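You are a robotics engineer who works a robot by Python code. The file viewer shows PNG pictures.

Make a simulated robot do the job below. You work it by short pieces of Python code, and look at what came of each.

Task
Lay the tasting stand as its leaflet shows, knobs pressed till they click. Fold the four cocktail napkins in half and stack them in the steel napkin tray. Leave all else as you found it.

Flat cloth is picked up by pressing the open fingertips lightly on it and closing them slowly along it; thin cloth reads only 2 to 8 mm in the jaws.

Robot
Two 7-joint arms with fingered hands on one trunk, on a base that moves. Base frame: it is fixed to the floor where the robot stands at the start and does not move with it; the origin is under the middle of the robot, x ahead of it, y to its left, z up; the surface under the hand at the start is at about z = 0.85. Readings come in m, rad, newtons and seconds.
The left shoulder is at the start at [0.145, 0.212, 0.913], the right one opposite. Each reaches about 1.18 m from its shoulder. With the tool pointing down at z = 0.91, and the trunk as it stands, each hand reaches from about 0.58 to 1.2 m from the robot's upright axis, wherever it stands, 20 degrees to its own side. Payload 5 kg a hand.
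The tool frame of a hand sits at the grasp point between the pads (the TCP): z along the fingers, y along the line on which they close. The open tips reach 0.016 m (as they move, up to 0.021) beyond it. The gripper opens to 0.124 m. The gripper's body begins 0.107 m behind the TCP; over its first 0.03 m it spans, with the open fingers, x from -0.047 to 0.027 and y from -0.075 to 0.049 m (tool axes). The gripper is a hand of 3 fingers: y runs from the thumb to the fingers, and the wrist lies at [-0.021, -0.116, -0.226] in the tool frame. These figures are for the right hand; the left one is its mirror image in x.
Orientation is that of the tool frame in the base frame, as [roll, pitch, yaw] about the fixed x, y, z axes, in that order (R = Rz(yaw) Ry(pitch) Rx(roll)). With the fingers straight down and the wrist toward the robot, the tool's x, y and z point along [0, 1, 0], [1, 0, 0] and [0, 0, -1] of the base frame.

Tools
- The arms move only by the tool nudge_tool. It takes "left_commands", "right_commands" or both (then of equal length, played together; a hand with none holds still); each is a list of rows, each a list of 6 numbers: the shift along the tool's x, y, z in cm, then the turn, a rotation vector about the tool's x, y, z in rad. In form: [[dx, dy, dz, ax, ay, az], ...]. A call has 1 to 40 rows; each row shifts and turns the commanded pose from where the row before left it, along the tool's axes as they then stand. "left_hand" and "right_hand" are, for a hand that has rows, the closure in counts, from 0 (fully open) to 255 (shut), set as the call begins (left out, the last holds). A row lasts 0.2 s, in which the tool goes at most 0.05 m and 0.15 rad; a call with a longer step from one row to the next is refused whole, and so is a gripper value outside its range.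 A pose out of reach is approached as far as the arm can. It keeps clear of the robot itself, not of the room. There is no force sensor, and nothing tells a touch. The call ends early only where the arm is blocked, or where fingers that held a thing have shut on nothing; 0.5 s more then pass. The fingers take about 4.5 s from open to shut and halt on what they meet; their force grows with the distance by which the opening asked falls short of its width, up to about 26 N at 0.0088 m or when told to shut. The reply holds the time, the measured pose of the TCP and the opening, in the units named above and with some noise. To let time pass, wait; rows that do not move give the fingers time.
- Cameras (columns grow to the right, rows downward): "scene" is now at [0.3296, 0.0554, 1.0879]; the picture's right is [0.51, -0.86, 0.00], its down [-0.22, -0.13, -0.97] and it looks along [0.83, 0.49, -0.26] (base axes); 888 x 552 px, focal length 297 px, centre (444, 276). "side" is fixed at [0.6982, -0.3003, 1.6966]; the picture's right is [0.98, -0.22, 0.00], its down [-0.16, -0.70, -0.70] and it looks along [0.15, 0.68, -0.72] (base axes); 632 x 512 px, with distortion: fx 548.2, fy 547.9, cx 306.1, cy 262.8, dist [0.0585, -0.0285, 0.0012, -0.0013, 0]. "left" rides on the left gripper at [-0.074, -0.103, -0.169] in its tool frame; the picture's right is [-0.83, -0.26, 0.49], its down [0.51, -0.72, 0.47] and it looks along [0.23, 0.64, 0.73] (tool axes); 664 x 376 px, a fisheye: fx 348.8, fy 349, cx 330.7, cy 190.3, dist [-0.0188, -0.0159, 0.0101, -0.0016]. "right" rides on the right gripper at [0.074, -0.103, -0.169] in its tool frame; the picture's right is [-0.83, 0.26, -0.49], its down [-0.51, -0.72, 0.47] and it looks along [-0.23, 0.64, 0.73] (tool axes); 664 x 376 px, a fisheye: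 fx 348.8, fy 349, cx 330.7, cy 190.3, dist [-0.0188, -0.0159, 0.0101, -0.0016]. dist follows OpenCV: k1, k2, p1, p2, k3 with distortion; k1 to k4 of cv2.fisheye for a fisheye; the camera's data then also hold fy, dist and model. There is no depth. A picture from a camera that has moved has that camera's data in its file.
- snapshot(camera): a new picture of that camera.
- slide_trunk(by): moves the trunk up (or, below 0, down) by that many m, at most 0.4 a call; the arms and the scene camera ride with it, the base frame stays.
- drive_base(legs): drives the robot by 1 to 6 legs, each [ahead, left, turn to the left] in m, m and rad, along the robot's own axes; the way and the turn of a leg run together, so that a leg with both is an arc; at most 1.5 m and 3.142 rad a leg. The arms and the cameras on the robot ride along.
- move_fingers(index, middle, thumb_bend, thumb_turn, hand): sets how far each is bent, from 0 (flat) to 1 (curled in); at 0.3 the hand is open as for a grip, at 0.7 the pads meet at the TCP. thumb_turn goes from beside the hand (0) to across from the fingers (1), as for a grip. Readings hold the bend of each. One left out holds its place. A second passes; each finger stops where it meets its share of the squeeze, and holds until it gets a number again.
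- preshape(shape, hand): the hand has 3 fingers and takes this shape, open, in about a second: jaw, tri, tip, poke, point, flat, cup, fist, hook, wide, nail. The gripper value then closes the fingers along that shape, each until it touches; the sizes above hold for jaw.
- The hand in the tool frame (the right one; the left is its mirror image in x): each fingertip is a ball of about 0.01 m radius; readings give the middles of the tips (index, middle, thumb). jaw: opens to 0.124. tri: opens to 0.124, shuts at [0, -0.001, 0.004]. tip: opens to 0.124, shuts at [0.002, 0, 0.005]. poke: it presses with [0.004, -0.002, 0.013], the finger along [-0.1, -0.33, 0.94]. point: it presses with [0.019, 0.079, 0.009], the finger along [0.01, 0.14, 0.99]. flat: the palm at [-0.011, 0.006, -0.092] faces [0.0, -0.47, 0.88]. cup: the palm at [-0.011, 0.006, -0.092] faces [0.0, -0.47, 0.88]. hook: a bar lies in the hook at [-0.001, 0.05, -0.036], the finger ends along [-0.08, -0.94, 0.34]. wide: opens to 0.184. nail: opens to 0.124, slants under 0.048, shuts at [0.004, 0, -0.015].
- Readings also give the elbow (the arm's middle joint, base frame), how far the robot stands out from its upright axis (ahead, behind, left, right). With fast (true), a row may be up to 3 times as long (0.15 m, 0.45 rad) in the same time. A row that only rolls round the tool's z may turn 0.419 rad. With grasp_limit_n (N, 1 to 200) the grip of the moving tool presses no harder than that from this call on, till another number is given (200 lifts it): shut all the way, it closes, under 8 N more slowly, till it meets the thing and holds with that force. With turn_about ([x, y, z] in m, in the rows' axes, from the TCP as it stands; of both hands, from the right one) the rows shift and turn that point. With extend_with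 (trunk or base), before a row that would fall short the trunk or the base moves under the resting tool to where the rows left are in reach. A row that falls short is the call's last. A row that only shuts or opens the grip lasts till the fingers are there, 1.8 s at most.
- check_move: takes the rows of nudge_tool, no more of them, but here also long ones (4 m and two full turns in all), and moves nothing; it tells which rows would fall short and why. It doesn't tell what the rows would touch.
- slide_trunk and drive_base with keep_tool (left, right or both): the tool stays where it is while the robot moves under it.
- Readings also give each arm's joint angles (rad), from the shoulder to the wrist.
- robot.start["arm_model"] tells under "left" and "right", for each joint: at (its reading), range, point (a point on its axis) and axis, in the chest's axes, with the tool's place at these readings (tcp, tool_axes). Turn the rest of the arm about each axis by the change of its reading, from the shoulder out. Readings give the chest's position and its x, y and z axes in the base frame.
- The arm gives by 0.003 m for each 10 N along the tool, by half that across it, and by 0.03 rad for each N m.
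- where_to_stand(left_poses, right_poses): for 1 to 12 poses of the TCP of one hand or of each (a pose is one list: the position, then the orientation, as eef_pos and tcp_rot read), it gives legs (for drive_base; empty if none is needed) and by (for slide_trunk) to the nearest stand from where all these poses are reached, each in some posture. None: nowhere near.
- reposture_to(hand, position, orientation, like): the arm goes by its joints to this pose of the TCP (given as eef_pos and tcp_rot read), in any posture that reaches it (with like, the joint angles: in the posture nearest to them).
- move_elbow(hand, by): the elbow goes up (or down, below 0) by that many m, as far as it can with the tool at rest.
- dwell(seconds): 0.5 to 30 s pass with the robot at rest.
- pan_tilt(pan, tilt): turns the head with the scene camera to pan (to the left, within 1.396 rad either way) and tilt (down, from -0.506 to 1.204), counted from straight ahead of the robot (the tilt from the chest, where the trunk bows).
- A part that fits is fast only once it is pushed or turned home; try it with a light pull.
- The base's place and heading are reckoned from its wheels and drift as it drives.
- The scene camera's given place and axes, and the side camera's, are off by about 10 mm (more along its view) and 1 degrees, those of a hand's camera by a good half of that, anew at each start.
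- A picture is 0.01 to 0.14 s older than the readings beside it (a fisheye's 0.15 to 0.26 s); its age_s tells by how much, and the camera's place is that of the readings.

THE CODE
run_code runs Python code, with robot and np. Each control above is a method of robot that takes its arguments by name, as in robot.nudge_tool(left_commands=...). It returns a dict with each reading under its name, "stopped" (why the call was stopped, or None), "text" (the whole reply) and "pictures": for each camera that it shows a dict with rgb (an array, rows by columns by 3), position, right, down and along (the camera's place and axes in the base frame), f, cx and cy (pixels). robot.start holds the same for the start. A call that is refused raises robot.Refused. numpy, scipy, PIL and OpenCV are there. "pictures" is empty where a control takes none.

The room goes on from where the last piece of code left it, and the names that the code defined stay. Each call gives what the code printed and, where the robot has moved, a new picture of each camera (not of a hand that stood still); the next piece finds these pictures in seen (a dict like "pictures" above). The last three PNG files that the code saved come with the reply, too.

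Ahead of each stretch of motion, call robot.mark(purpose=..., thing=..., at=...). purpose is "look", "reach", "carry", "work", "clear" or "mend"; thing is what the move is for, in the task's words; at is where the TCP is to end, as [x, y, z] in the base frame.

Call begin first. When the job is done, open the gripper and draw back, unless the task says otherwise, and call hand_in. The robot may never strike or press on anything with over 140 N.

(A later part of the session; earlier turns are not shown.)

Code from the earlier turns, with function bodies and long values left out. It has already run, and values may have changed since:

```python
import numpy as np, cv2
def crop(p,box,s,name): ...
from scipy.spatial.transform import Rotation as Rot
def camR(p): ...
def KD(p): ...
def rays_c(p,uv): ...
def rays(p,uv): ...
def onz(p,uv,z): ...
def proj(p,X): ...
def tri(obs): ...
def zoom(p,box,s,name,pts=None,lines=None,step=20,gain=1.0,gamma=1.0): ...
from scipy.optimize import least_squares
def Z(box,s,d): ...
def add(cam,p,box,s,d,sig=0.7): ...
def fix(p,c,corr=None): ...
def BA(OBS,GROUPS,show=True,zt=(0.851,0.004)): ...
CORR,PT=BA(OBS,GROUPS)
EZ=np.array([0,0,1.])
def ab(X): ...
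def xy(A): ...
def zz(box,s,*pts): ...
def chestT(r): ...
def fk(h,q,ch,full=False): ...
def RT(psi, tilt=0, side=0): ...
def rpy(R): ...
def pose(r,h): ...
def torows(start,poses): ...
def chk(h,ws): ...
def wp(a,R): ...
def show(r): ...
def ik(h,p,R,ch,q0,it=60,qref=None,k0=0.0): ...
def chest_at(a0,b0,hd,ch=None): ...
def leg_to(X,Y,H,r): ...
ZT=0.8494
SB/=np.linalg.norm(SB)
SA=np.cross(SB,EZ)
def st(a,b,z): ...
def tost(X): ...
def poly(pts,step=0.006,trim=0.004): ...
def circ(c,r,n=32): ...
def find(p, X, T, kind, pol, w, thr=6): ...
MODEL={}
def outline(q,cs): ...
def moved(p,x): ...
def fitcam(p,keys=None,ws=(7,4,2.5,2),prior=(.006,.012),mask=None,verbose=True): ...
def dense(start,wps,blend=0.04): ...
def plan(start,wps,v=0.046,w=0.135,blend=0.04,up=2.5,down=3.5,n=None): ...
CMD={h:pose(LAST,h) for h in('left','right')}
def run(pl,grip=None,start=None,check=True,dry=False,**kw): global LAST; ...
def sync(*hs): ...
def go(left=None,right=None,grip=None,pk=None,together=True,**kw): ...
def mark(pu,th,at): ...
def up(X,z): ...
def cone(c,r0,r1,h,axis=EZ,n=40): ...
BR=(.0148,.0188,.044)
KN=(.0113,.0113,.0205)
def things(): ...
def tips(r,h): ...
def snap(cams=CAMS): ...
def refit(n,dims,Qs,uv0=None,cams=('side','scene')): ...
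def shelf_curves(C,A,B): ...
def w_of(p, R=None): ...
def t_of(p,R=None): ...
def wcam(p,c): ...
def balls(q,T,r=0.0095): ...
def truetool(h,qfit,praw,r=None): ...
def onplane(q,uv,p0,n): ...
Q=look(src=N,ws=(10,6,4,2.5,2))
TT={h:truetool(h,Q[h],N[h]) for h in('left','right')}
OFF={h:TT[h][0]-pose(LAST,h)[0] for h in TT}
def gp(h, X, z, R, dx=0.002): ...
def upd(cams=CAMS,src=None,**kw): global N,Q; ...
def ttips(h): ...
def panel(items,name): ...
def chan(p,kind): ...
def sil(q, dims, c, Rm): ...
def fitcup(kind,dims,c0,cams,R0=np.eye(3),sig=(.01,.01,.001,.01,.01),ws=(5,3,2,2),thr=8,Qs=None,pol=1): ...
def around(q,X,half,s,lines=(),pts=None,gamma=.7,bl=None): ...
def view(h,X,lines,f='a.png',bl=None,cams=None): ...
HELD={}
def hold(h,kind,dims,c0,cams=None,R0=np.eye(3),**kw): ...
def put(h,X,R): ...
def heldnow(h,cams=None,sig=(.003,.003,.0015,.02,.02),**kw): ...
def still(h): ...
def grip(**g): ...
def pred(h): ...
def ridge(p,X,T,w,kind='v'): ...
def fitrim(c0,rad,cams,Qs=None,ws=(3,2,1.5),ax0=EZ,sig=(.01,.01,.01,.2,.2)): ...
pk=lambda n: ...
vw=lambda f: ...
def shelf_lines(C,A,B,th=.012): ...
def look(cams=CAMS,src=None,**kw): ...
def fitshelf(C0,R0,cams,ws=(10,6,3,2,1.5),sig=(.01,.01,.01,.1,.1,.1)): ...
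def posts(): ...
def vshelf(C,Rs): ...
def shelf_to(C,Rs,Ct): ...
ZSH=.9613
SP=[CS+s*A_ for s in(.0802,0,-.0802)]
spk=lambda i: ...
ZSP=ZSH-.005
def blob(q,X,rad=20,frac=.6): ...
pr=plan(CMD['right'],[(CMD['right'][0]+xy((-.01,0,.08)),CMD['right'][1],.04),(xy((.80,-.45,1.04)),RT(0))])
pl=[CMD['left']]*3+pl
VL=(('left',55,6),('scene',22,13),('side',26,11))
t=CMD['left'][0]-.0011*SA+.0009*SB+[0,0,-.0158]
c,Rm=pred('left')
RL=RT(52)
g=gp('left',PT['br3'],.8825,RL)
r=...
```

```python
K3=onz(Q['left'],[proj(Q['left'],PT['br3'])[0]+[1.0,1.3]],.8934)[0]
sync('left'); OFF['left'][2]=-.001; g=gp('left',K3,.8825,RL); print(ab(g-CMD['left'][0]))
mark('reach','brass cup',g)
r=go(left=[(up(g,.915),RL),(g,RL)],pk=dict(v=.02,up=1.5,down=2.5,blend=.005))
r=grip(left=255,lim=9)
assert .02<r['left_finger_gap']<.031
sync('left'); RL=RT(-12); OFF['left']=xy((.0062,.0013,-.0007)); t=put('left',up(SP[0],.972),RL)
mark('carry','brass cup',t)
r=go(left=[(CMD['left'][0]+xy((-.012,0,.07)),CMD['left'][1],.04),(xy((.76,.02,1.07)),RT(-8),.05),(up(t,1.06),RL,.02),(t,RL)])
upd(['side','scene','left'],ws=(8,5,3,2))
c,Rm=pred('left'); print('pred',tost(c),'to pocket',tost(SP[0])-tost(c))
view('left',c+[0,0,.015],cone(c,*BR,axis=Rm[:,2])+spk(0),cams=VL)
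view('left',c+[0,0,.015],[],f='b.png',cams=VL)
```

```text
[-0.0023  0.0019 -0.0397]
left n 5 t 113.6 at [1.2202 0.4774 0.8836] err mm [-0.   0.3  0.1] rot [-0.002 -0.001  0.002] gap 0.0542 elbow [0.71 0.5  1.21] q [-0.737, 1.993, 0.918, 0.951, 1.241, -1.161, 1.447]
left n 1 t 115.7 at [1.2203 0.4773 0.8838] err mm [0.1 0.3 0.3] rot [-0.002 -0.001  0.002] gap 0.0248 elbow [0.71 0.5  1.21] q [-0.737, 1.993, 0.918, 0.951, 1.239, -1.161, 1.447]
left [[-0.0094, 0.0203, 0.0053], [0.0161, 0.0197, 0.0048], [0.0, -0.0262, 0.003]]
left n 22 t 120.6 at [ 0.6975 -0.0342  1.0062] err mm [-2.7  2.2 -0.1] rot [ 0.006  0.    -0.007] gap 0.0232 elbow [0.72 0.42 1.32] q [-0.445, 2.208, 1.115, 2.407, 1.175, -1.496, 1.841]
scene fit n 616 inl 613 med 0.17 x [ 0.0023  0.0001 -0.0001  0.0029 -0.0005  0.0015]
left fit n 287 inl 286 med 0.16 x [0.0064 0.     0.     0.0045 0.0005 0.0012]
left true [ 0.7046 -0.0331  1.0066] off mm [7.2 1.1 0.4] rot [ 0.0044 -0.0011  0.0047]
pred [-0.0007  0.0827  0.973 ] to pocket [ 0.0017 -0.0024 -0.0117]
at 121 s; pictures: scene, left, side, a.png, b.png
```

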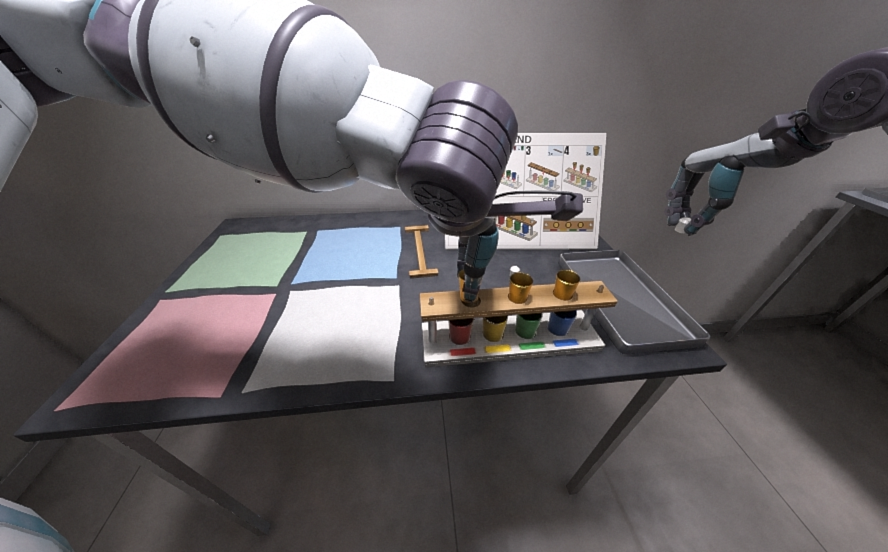

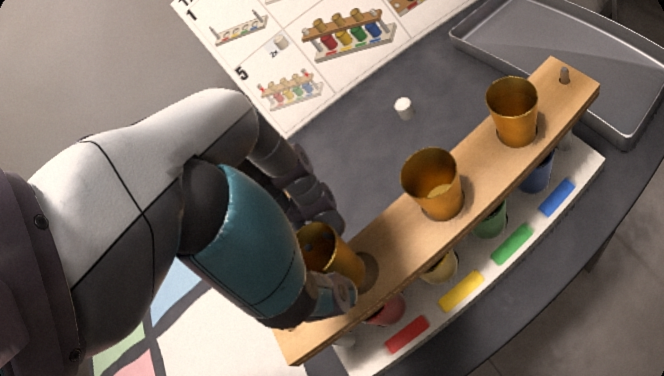

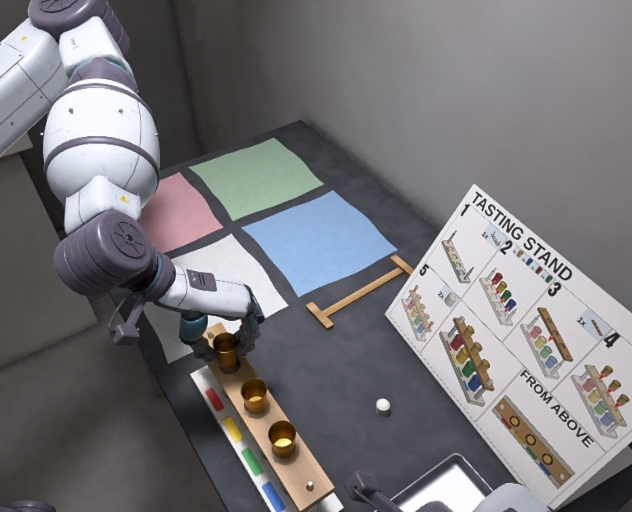

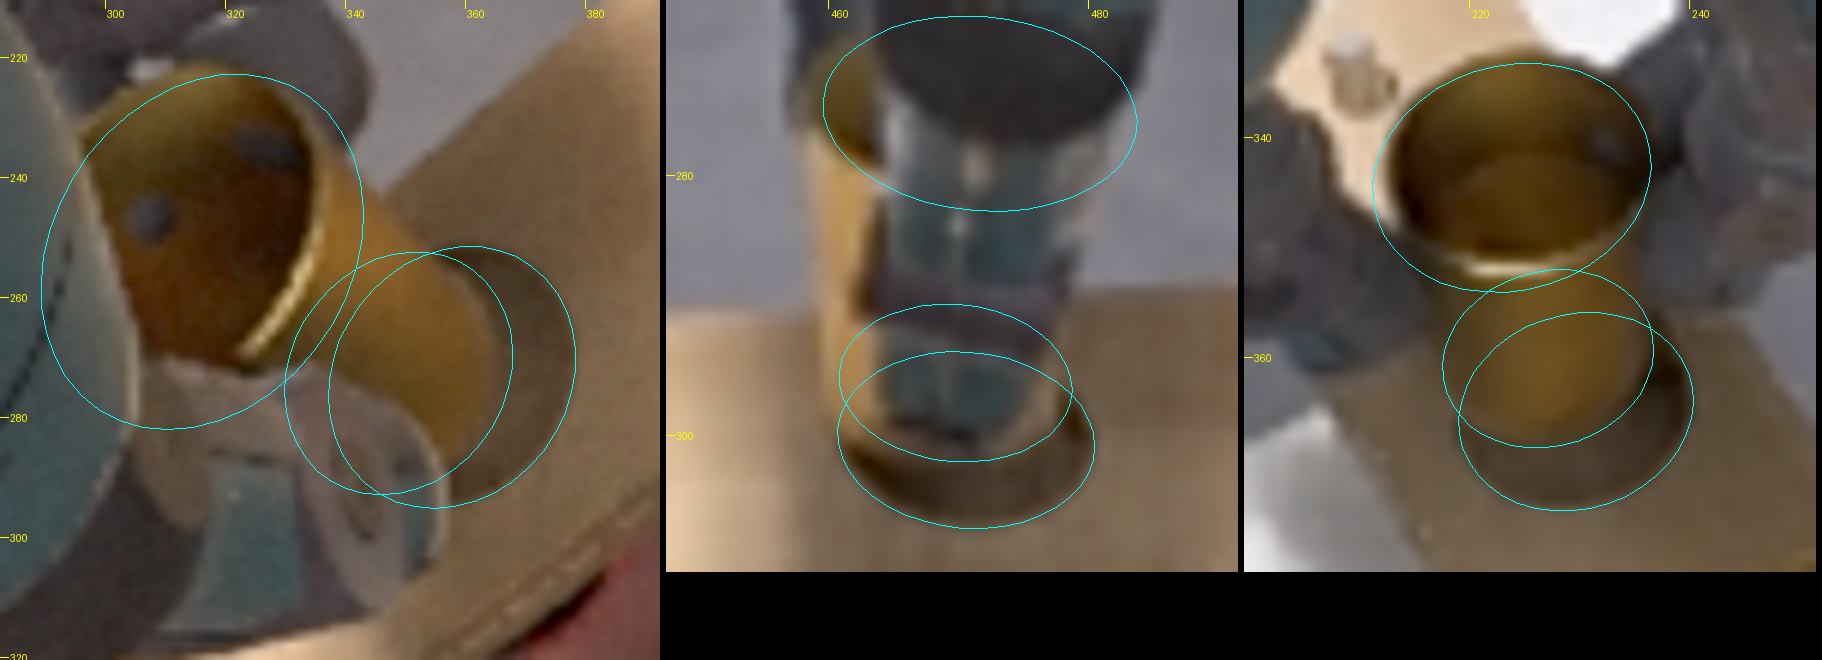

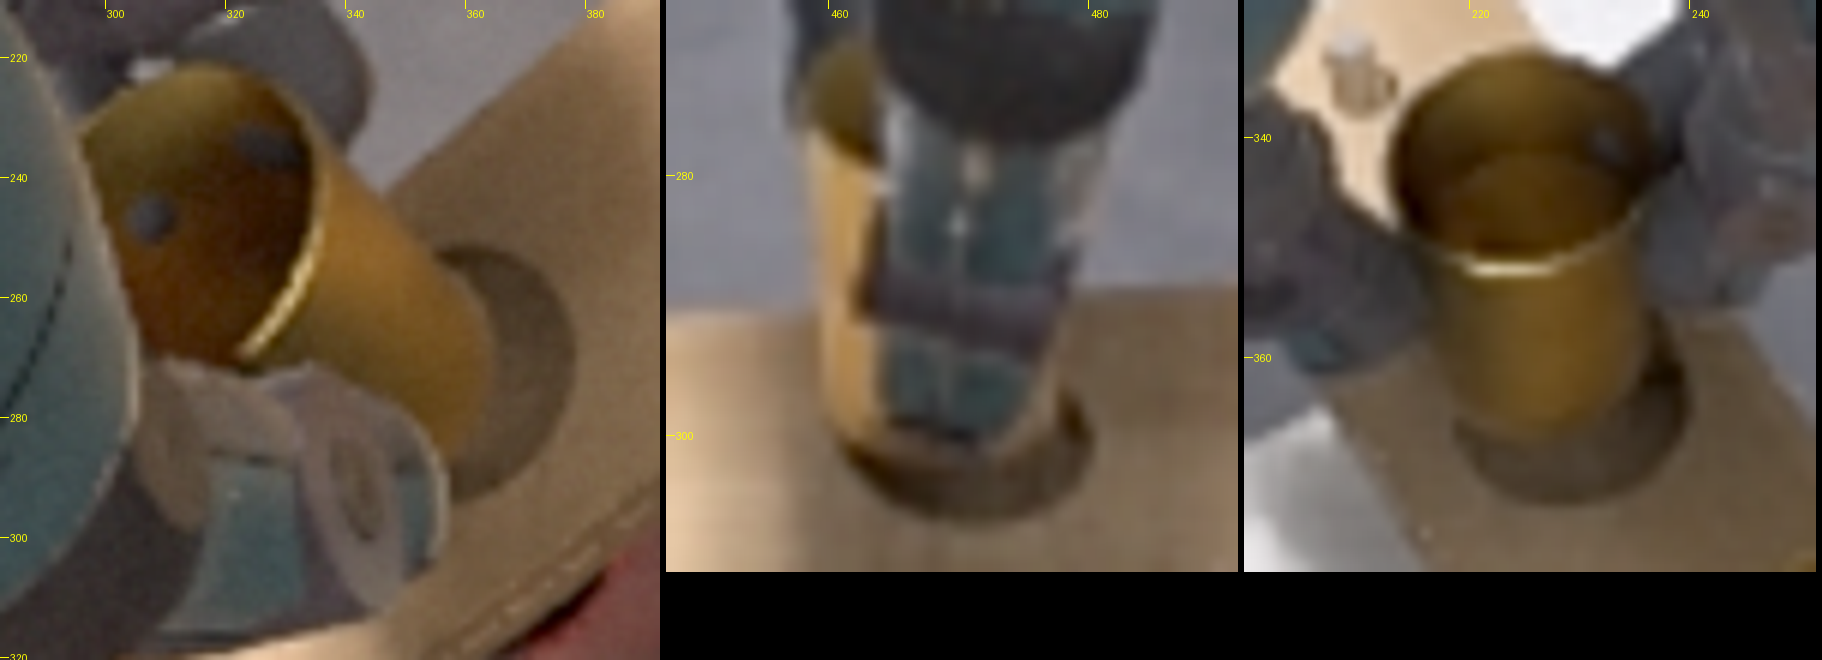

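```python
def p2c(X,cams,d):
    out={}; x0=0
    for k,hf,s in cams:
        u,v=proj(Q[k],X)[0].round().astype(int)
        out[k]={n:np.array([((x-x0)/s+u-hf-.5,y/s+v-hf-.5) for x,y in pts]) for n,pts in d.get(k,{}).items()}
        x0+=int(2*hf*s)+6
    return out
def fitman(dims,c0,obs,sig=(.005,.005,.002,.08,.08)):
    ps=lambda x:(c0+x[:3],Rot.from_rotvec([x[3],x[4],0]).apply(EZ))
    def dist(L,p):
        a,b=L[:-1],L[1:]; t=np.clip(((p-a)*(b-a)).sum(1)/(((b-a)**2).sum(1)+1e-12),0,1); d=np.linalg.norm(a+t[:,None]*(b-a)-p,axis=1)
        return d.min()*(1 if cv2.pointPolygonTest(L.astype(np.float32),(float(p[0]),float(p[1])),False)<0 else -1)
    def f(x):
        c,ax=ps(x); b,t=cone(c,*dims,axis=ax,n=90); out=[]
        for k,o in obs.items():
            B,T=proj(Q[k],b),proj(Q[k],t); A=np.vstack([B,T]); H=A[cv2.convexHull(A.astype(np.float32),returnPoints=False)[:,0]]; H=np.vstack([H,H[:1]])
            for n,pts in o.items(): out+=[dist({'rim':T,'foot':B,'sil':H}[n],p)/(.7 if k in('left','right') else .4) for p in pts]
        return np.r_[out,x/np.array(sig)]
    s=least_squares(f,np.zeros(5),x_scale=.003,diff_step=None,jac='3-point'); c,ax=ps(s.x)
    print('foot',tost(c),'axis',np.round([ax@SA,ax@SB],3),'rms',np.sqrt((s.fun[:-5]**2).mean()).round(2)); return c,ax
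obs=p2c(c+[0,0,.015],VL,{'left':{'sil':[(493,355),(486,410),(462,445),(478,300),(400,210),(345,155)],'rim':[(200,62),(290,95),(328,190),(308,300),(252,357),(110,110)]},
 'scene':{'sil':[(822,380),(812,250),(804,130),(860,443),(960,461),(1030,445)],'rim':[(815,65)]},
 'side':{'rim':[(1525,47),(1387,175),(1510,277),(1655,150)],'sil':[(1530,441),(1600,420),(1465,420)]}})
X0=c+[0,0,.015]; c2,ax=fitman((.0145,.0188,.044),c,obs); print('to pocket',tost(SP[0])-tost(c2))
view('left',X0,cone(c2,.0145,.0188,.044,axis=ax)+spk(0),cams=VL)
```

```text
foot [-0.0008  0.0846  0.9728] axis [ 0.073 -0.013] rms 1.16
to pocket [ 0.0018 -0.0043 -0.0115]
at 121 s; pictures: a.png
```

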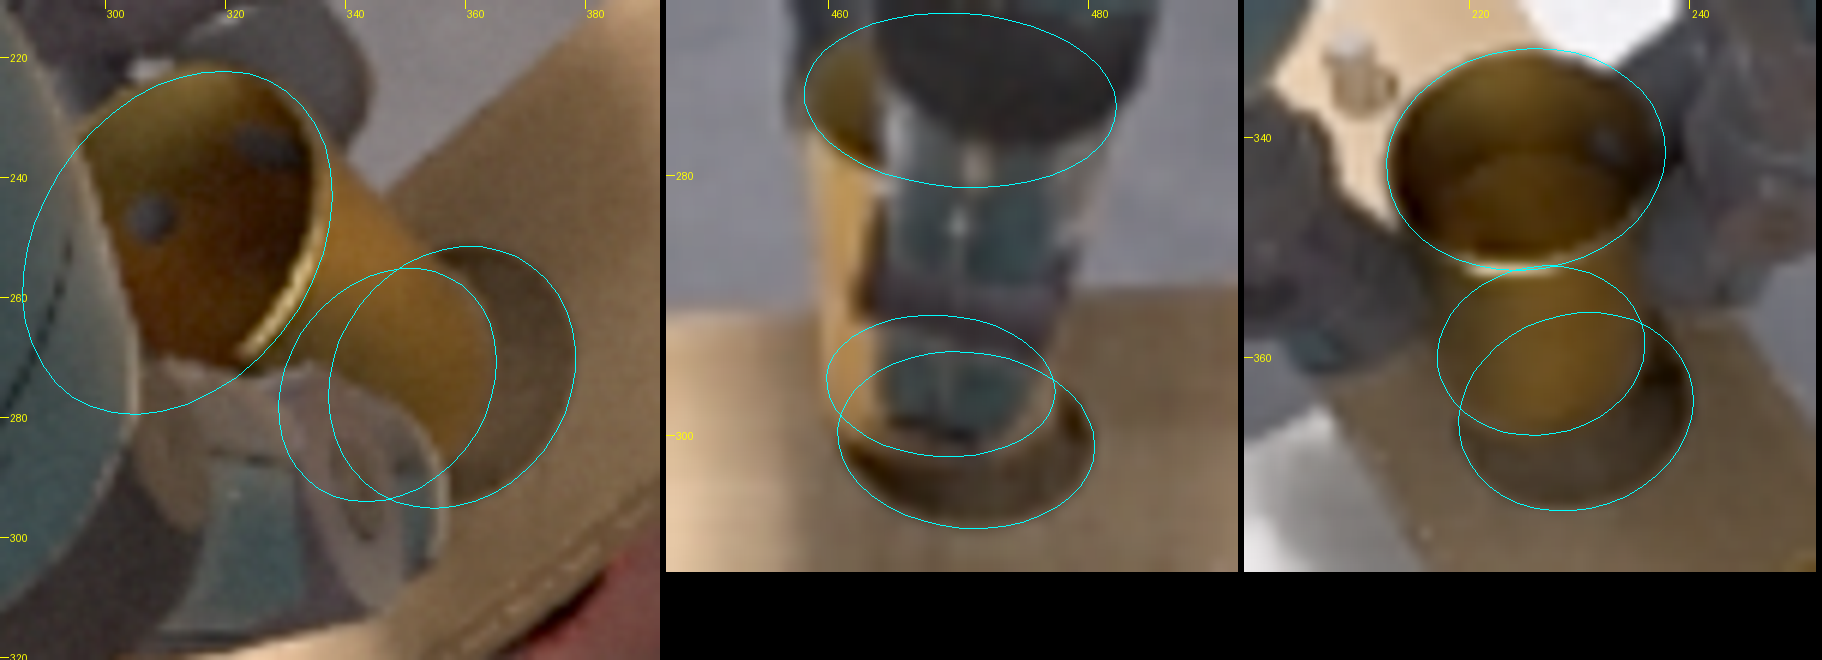

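```python
def right_up(h,foot,ax,target,k=1.0):
    Rf=Rot.from_rotvec(k*np.cross(ax,EZ)).as_matrix(); rel=TT[h][0]-foot
    return CMD[h][0]+(target+Rf@rel)-(foot+rel),Rf@CMD[h][1],Rf
t,RL,Rf=right_up('left',c2,ax,up(SP[0],ZSH+.0025),.75)
HELD['left']=('brass',(.0145,.0188,.044),(c2-TT['left'][0])@TT['left'][1],TT['left'][1].T@Rot.from_rotvec(np.cross(EZ,ax)).as_matrix())
mark('carry','brass cup',t+[0,0,-.008])
r=go(left=[(t,RL)],pk=dict(v=.005,w=.03,up=1,down=1.5))
upd(['side','scene','left'],ws=(8,5,3,2))
c,Rm=pred('left'); print('pred',tost(c),'to pocket',tost(SP[0])-tost(c))
view('left',c+[0,0,.015],cone(c,.0145,.0188,.044,axis=Rm[:,2])+spk(0),cams=VL)
view('left',c+[0,0,.015],[],f='b.png',cams=VL)
```

```text
left n 4 t 121.6 at [ 0.6976 -0.0384  0.998 ] err mm [-2.5  1.9  0.7] rot [ 0.002  0.003 -0.005] gap 0.0236 elbow [0.72 0.41 1.32] q [-0.457, 2.229, 1.094, 2.431, 1.098, -1.51, 1.897]
scene fit n 619 inl 616 med 0.17 x [ 0.0022  0.      0.      0.0028 -0.0006  0.0015]
left fit n 276 inl 276 med 0.16 x [0.0068 0.0007 0.0002 0.0044 0.0058 0.0006]
left true [ 0.7046 -0.0366  0.998 ] off mm [ 6.9  1.8 -0. ] rot [0.0061 0.004  0.0041]
pred [0.0007 0.0807 0.9641] to pocket [ 0.0003 -0.0004 -0.0028]
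at 122 s; pictures: scene, left, side, a.png, b.png
```

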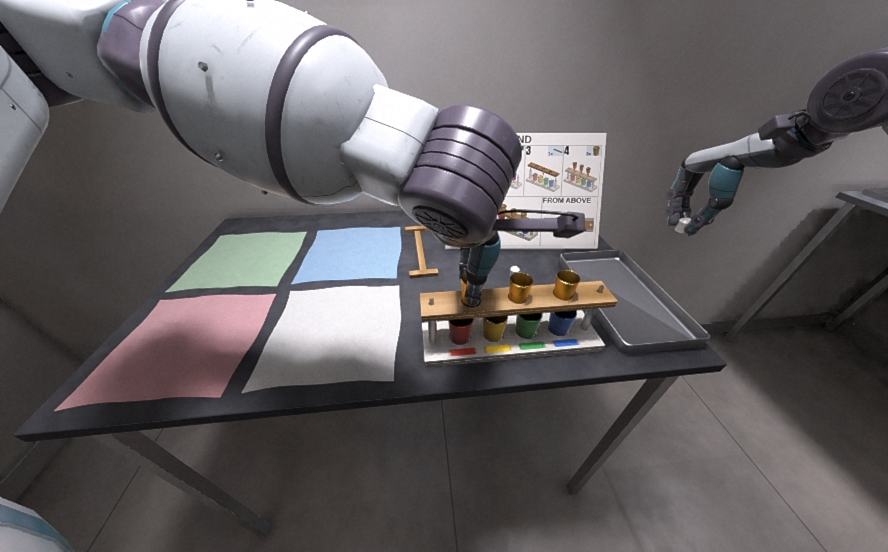

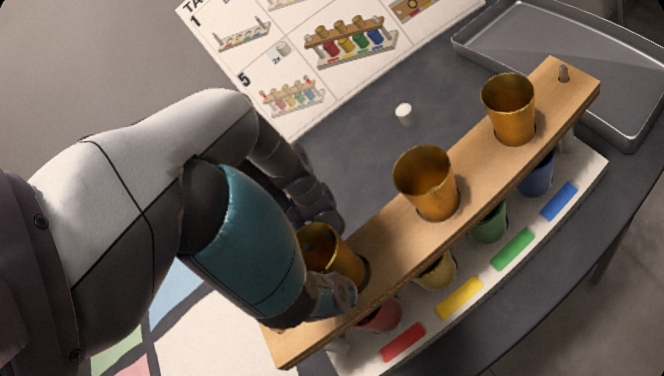

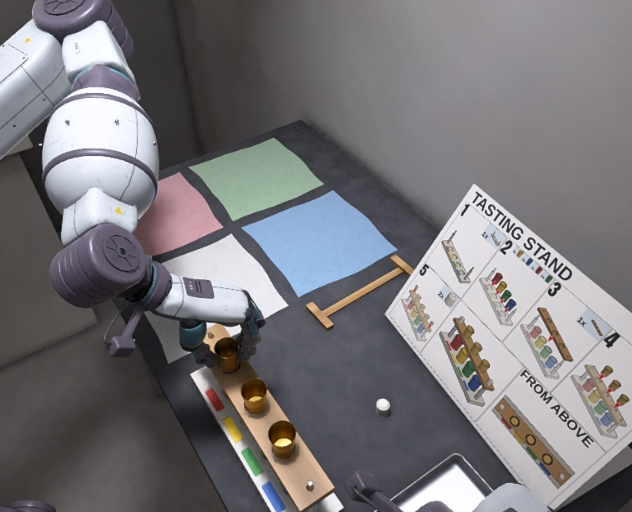

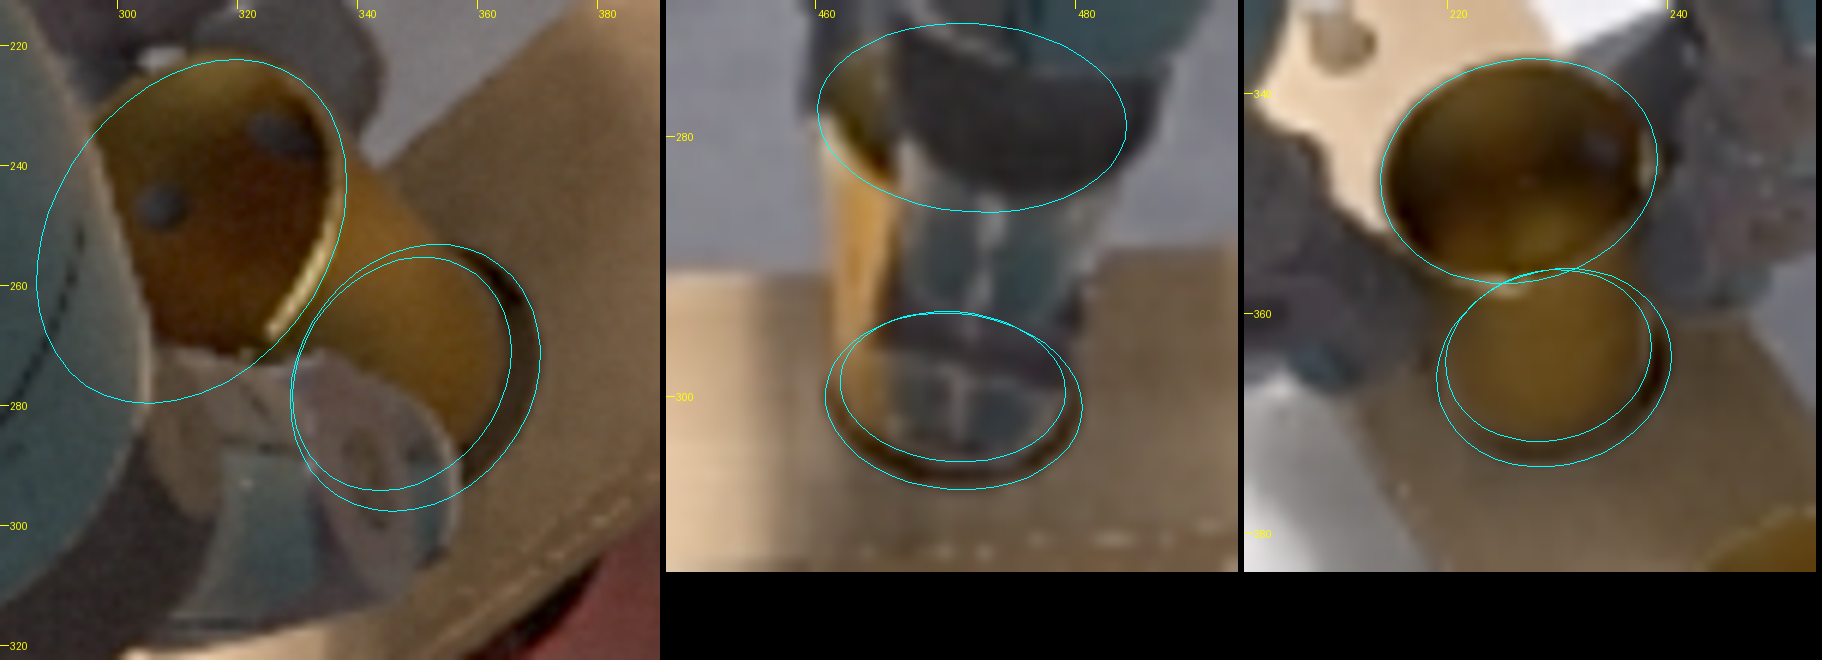

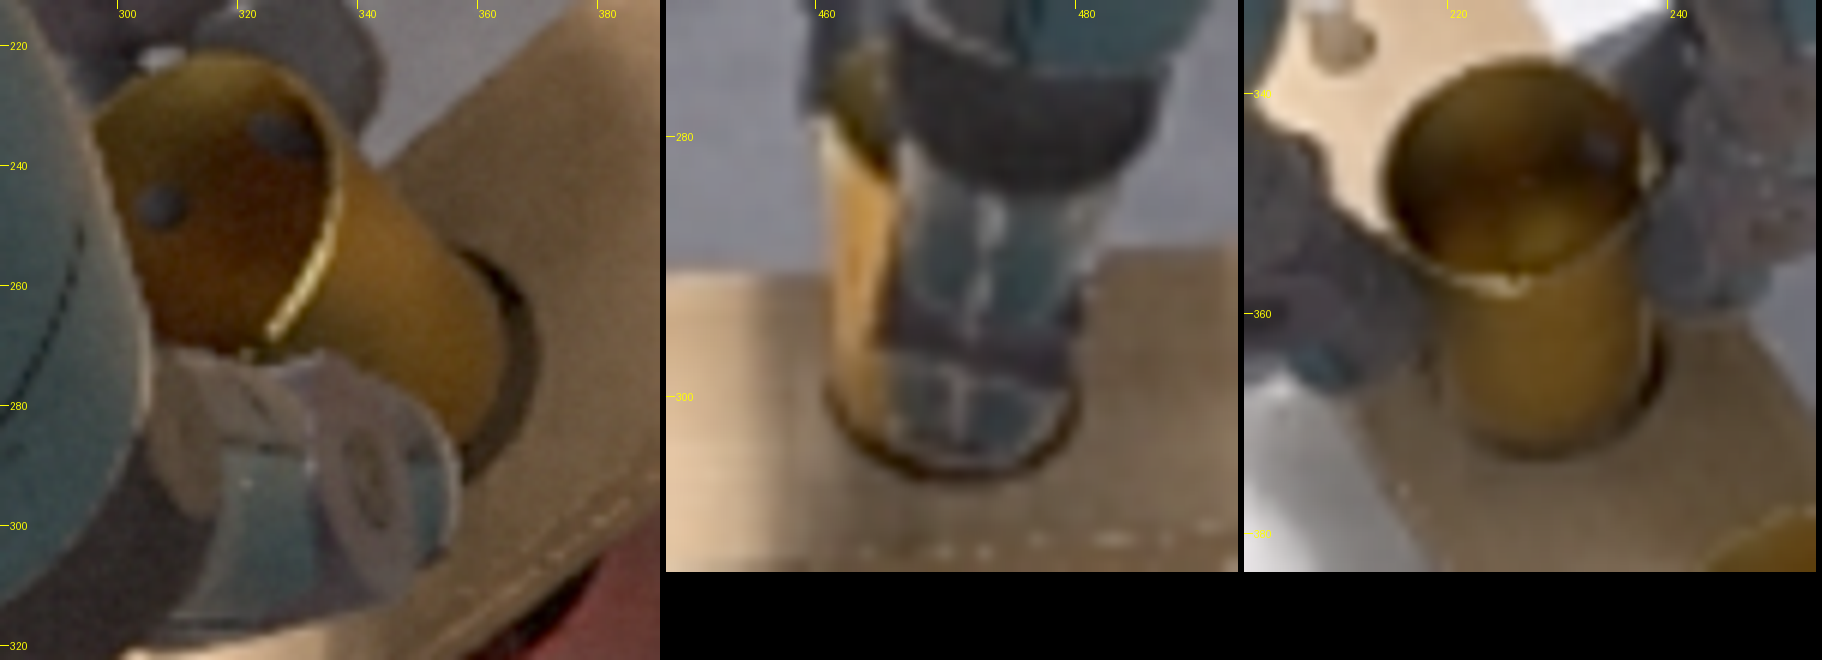

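```python
t=CMD['left'][0]+.0003*SA-.0004*SB+[0,0,-.008]
mark('carry','brass cup',t)
r=go(left=[(t,CMD['left'][1])],pk=dict(v=.005,up=1,down=1.5))
MODEL.pop('sp2')
upd(['side','scene','left'],ws=(8,5,3,2))
view('left',up(SP[0],.975),cone(up(SP[0],ZSP),*BR)+spk(0),cams=VL)
c,Rm=pred('left'); print('pred',tost(c))
assert c[2]<ZSP+.002
mark('clear','brass cup',t+[0,0,.05])
r=grip(left=150)
sync()
PIN={'R':st(.0001,-.1472,.9745),'L':st(.0004,.1477,.9745)}
RR=RT(5); OFF['right']=xy((.0035,-.0015,-.0027)); t=put('right',up(PIN['R'],.985),RR)
mark('carry','knob',t)
pl=plan(CMD['left'],[(up(CMD['left'][0],1.06),CMD['left'][1],.025),(xy((.78,.30,1.08)),RT(-10))])
pr=plan(CMD['right'],[(up(t,1.045),RR,.025),(t,RR)]); pr=[CMD['right']]*max(0,len(pl)-len(pr))+pr
r=run({'left':pl,'right':pr})
```

```text
left n 3 t 122.4 at [ 0.698  -0.0381  0.99  ] err mm [-2.5  2.6  0.7] rot [ 0.002  0.003 -0.007] gap 0.0236 elbow [0.73 0.41 1.32] q [-0.469, 2.231, 1.084, 2.433, 1.079, -1.506, 1.908]
scene fit n 608 inl 606 med 0.17 x [ 0.0023 -0.0002  0.      0.003  -0.0004  0.0014]
left fit n 269 inl 268 med 0.17 x [ 0.0052 -0.0005 -0.0009  0.0049 -0.0005  0.0004]
left true [ 0.704  -0.0372  0.9896] off mm [ 6.1  0.9 -0.4] rot [ 0.0044 -0.0021  0.0039]
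pred [0.0003 0.0801 0.9557]
left n 1 t 123.9 at [ 0.6979 -0.038   0.9902] err mm [-2.6  2.7  0.9] rot [ 0.002  0.003 -0.005] gap 0.0508 elbow [0.73 0.41 1.32] q [-0.468, 2.231, 1.084, 2.433, 1.079, -1.506, 1.908]
left [[-0.0086, 0.0353, 0.0037], [0.0143, 0.0352, 0.0045], [-0.0001, -0.0369, 0.0039]]
left n 12 t 126.9 at [0.7802 0.2998 1.0801] err mm [ 0.2 -0.2  0.1] rot [ 0.     0.002 -0.004] gap 0.051 elbow [0.51 0.69 1.09] q [-0.157, 1.293, 1.244, 2.386, 1.257, -1.693, 0.876]
right n 12 t 126.9 at [ 0.7062 -0.2564  1.0068] err mm [1.1 0.9 0.3] rot [-0.     0.006 -0.006] gap 0.012 elbow [ 0.22 -0.53  1.21] q [2.218, 0.696, -1.543, 1.946, 1.292, -1.098, 0.66]
at 127 s; pictures: scene, right, left, side, a.png
```

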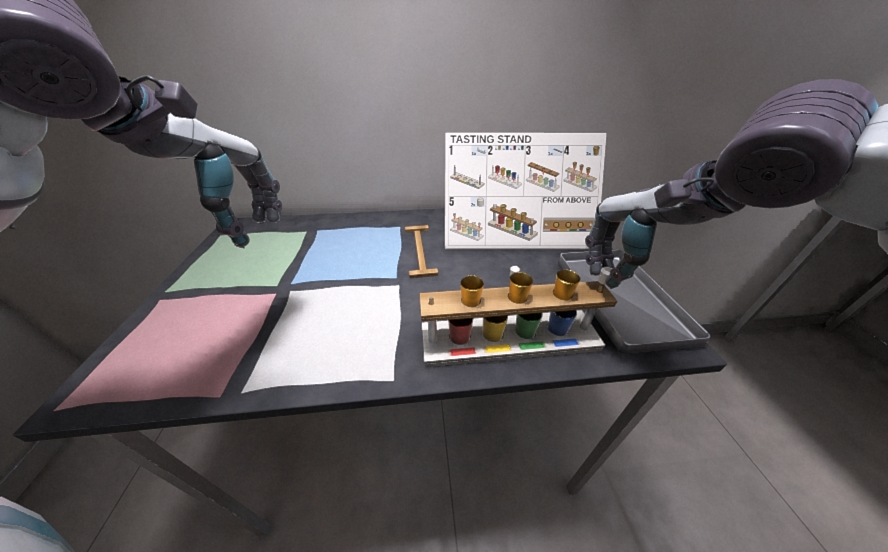

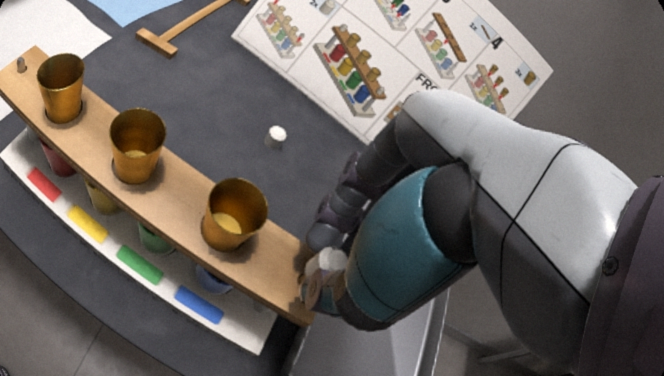

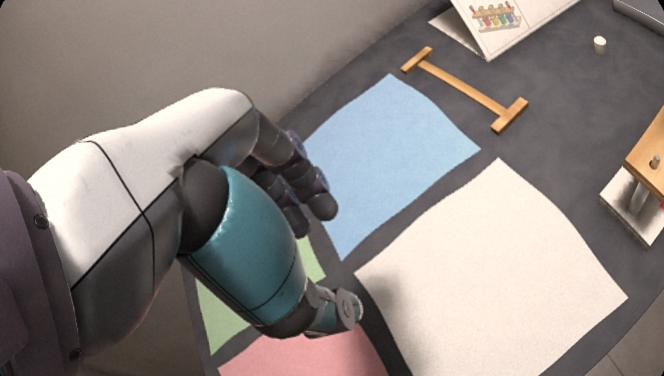

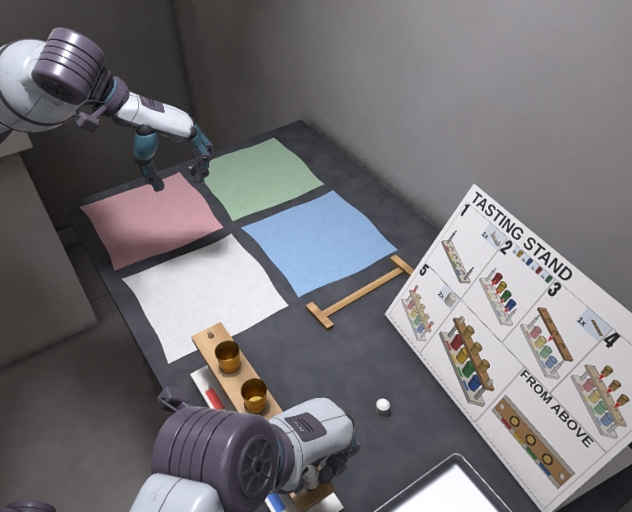

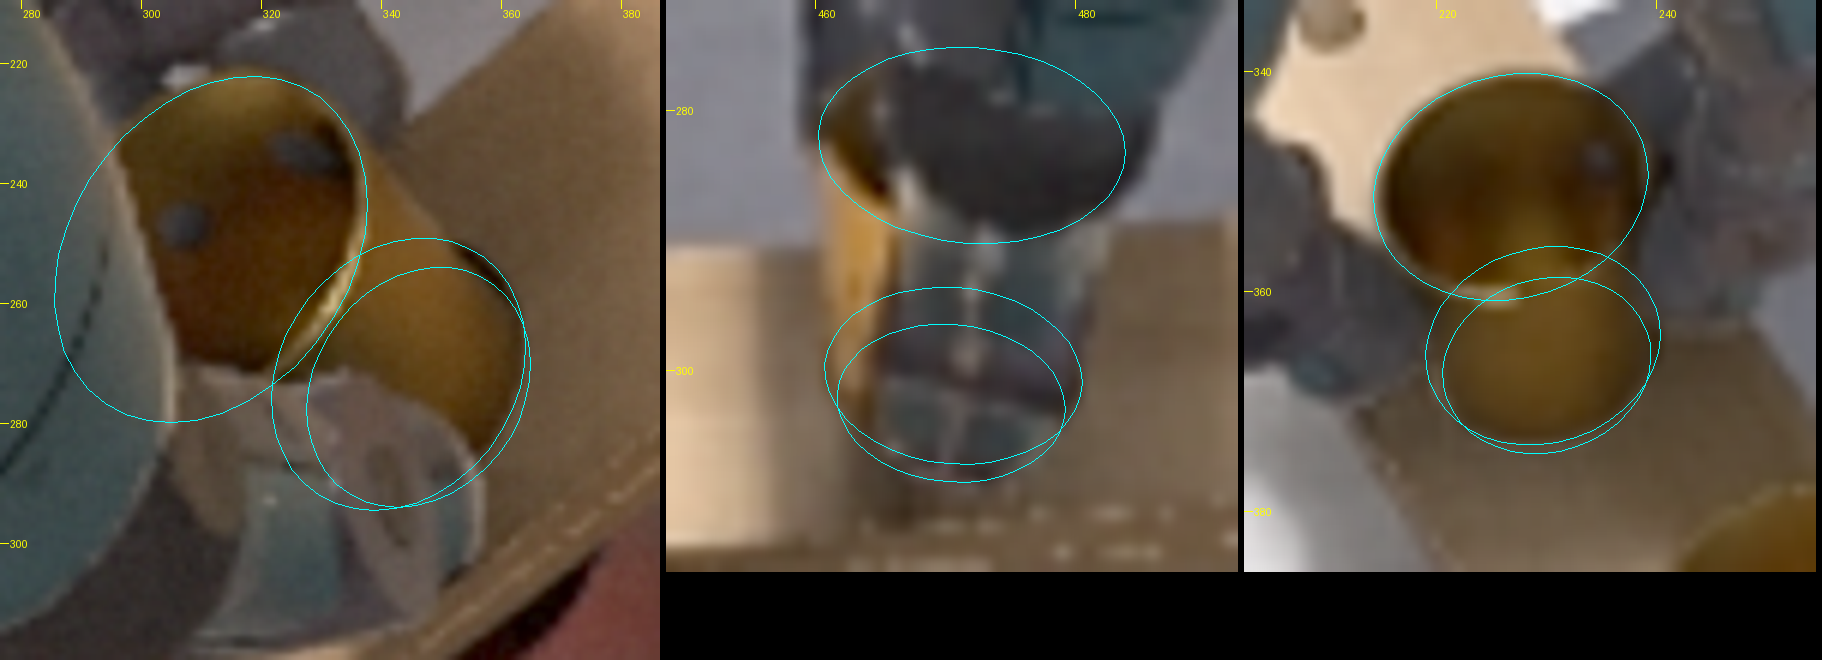

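```python
upd(['side','scene','right'],ws=(8,5,3,2))
pin=lambda k:cone(up(PIN[k],ZSH),.0038,.0038,.012)+cone(PIN[k],.0028,.0028,0)[:1]
def kn_lines(c,ax): return cone(c,.0113,.0113,.018,axis=ax)+cone(c+ax*.0205,.0085,.0085,0,axis=ax)[:1]
c,Rm=pred('right'); print('pred',tost(c),'to pin',tost(PIN['R'])-tost(c))
VK=(('right',42,8),('scene',20,14),('side',24,12))
X0=c.copy()
view('right',X0,kn_lines(c,Rm[:,2])+pin('R'),cams=VK)
view('right',X0,[],f='b.png',cams=VK)
view('right',PIN['L'],pin('L'),f='c.png',cams=(('right',25,12),('scene',20,14),('side',24,12)))
```

```text
scene fit n 606 inl 603 med 0.18 x [ 0.0022 -0.0003  0.0001  0.0031 -0.0004  0.0014]
right fit n 257 inl 257 med 0.16 x [ 0.0036 -0.0045 -0.002   0.0052  0.0052  0.0039]
right true [ 0.7095 -0.2579  1.0041] off mm [ 3.3 -1.5 -2.7] rot [0.0067 0.0031 0.0074]
pred [ 0.0009 -0.1462  0.9852] to pin [-0.0008 -0.001  -0.0107]
at 127 s; pictures: a.png, b.png, c.png
```

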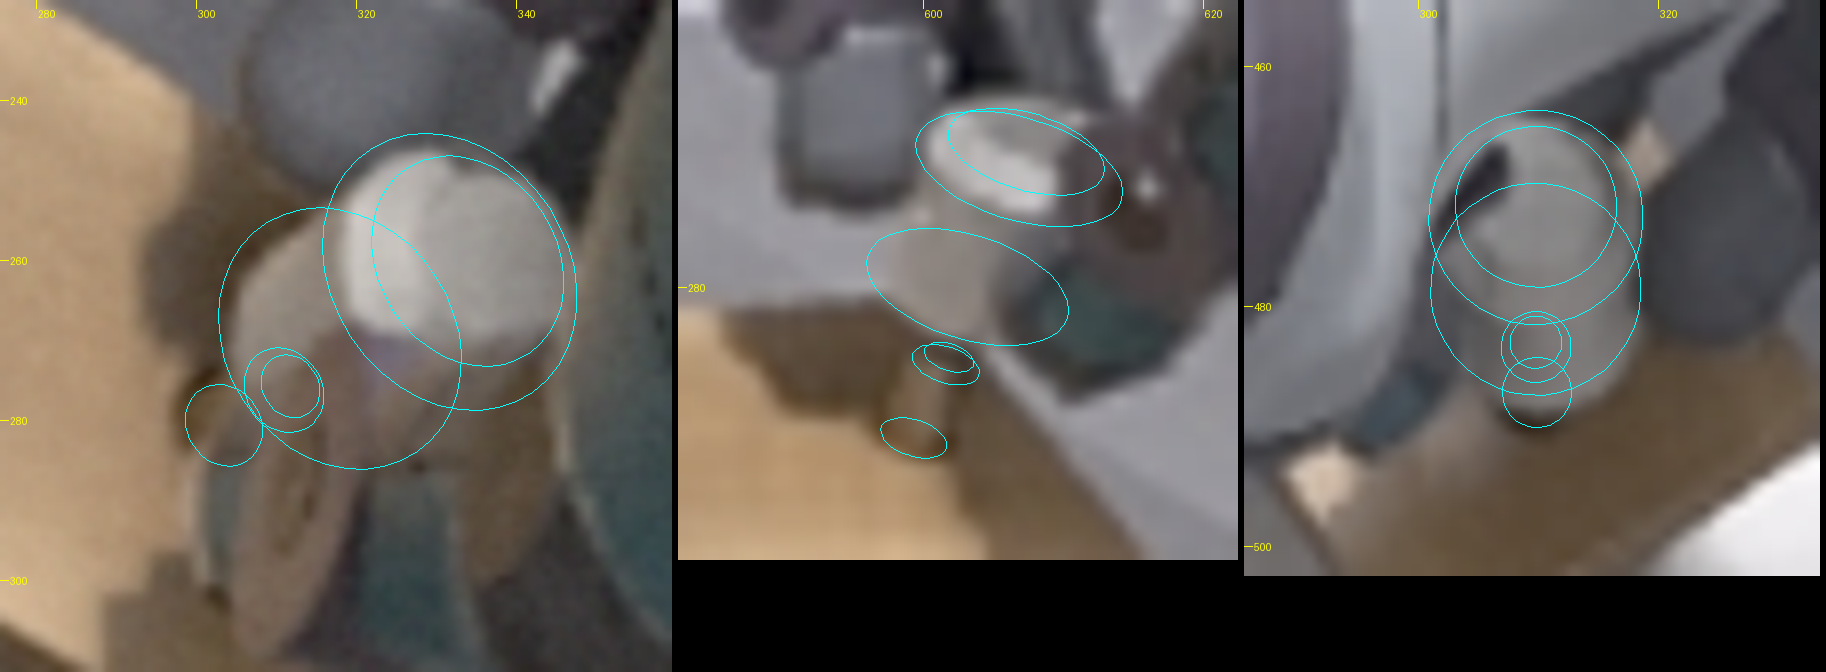

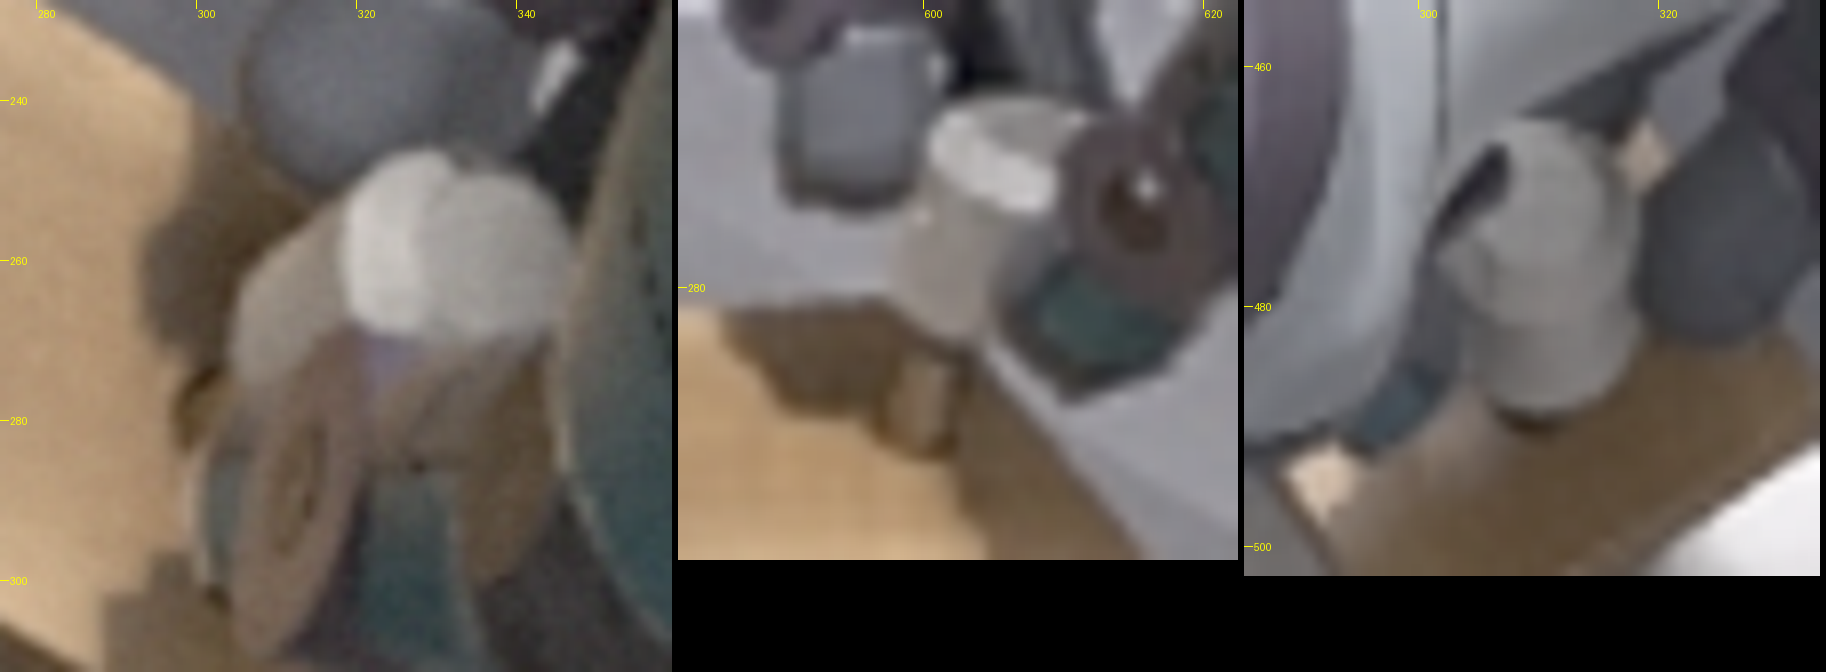

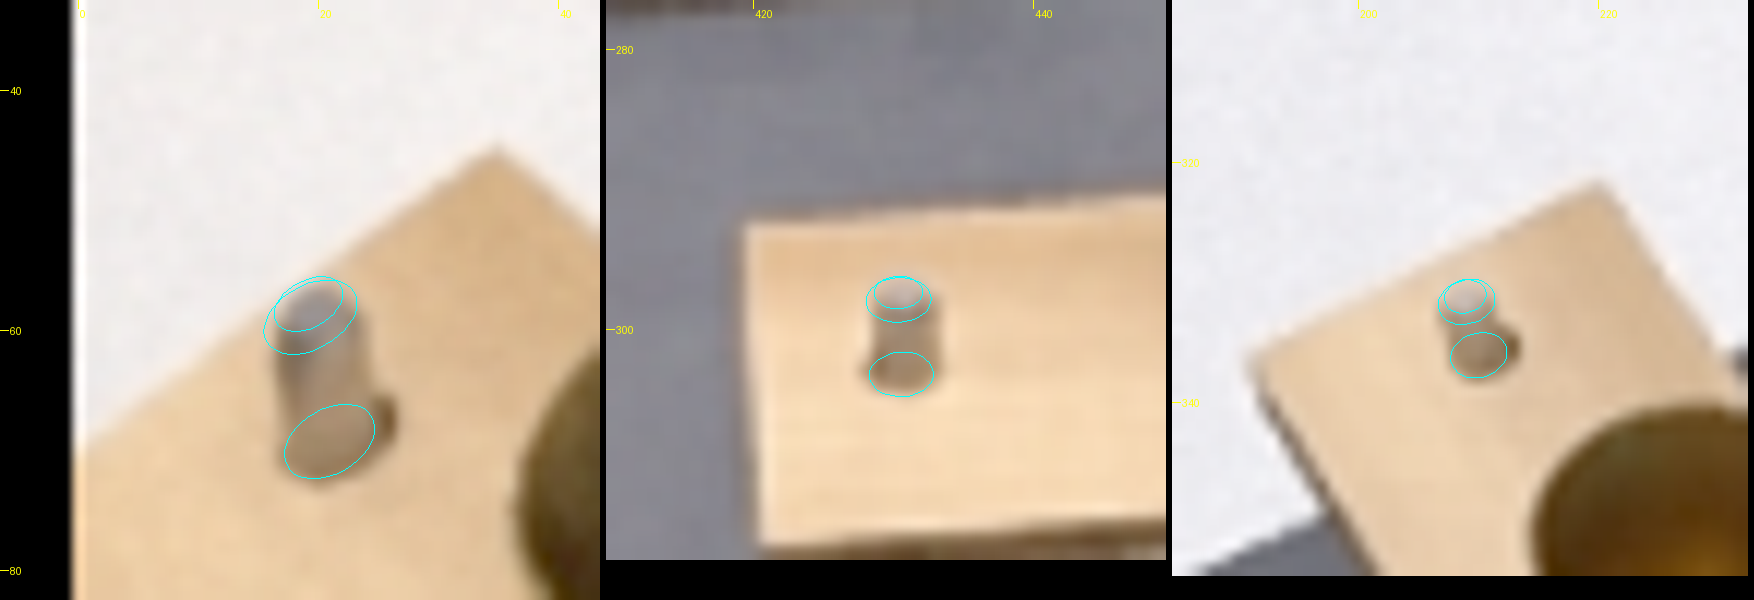

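```python
def fitknob(c0,obs,sig=(.004,.004,.002,.05,.05,.0004)):
    def L(x):
        c=c0+x[:3]; ax=Rot.from_rotvec([x[3],x[4],0]).apply(EZ); r=.011+x[5]
        return c,ax,cone(c,r,r,.0175,axis=ax,n=90)+cone(c+ax*.0205,r-.003,r-.003,0,axis=ax,n=90)[:1]
    def f(x):
        out=[]
        for k,o in obs.items():
            A=proj(Q[k],np.vstack(L(x)[2])); H=A[cv2.convexHull(A.astype(np.float32),returnPoints=False)[:,0]]; H=np.vstack([H,H[:1]]); a,b=H[:-1],H[1:]
            n=np.c_[(b-a)[:,1],-(b-a)[:,0]]; n/=np.linalg.norm(n,axis=1,keepdims=True)+1e-12; n*=np.sign(((a-H.mean(0))*n).sum(1))[:,None]
            out+=[((p-a)*n).sum(1).max()/(.7 if k in('left','right') else .4) for p in o['sil']]
        return np.r_[out,x/np.array(sig)]
    s=least_squares(f,np.zeros(6),x_scale=.003,jac='3-point'); c,ax,Ls=L(s.x)
    print('foot',tost(c),'axis',np.round([ax@SA,ax@SB],3),'r',.011+s.x[5],'rms',np.sqrt((s.fun[:-6]**2).mean()).round(2)); return c,ax,Ls
obs=p2c(X0,VK,{'right':{'sil':[(228,350),(238,295),(300,228),(365,180),(425,150),(520,178),(565,230)]},
 'scene':{'sil':[(925,150),(905,225),(893,275),(920,330),(965,342),(960,100),(1020,95),(1085,112)]},
 'side':{'sil':[(1520,118),(1440,240),(1462,340),(1540,411),(1620,380),(1640,300),(1590,135)]}})
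ck,ax,Ls=fitknob(c,obs); print('pin',tost(PIN['R']))
view('right',X0,Ls+pin('R'),cams=VK)
```

```text
foot [ 0.0008 -0.1479  0.9858] axis [-0.004  0.02 ] r 0.011203672990286313 rms 1.58
pin [ 0.0001 -0.1472  0.9745]
at 127 s; pictures: a.png
```

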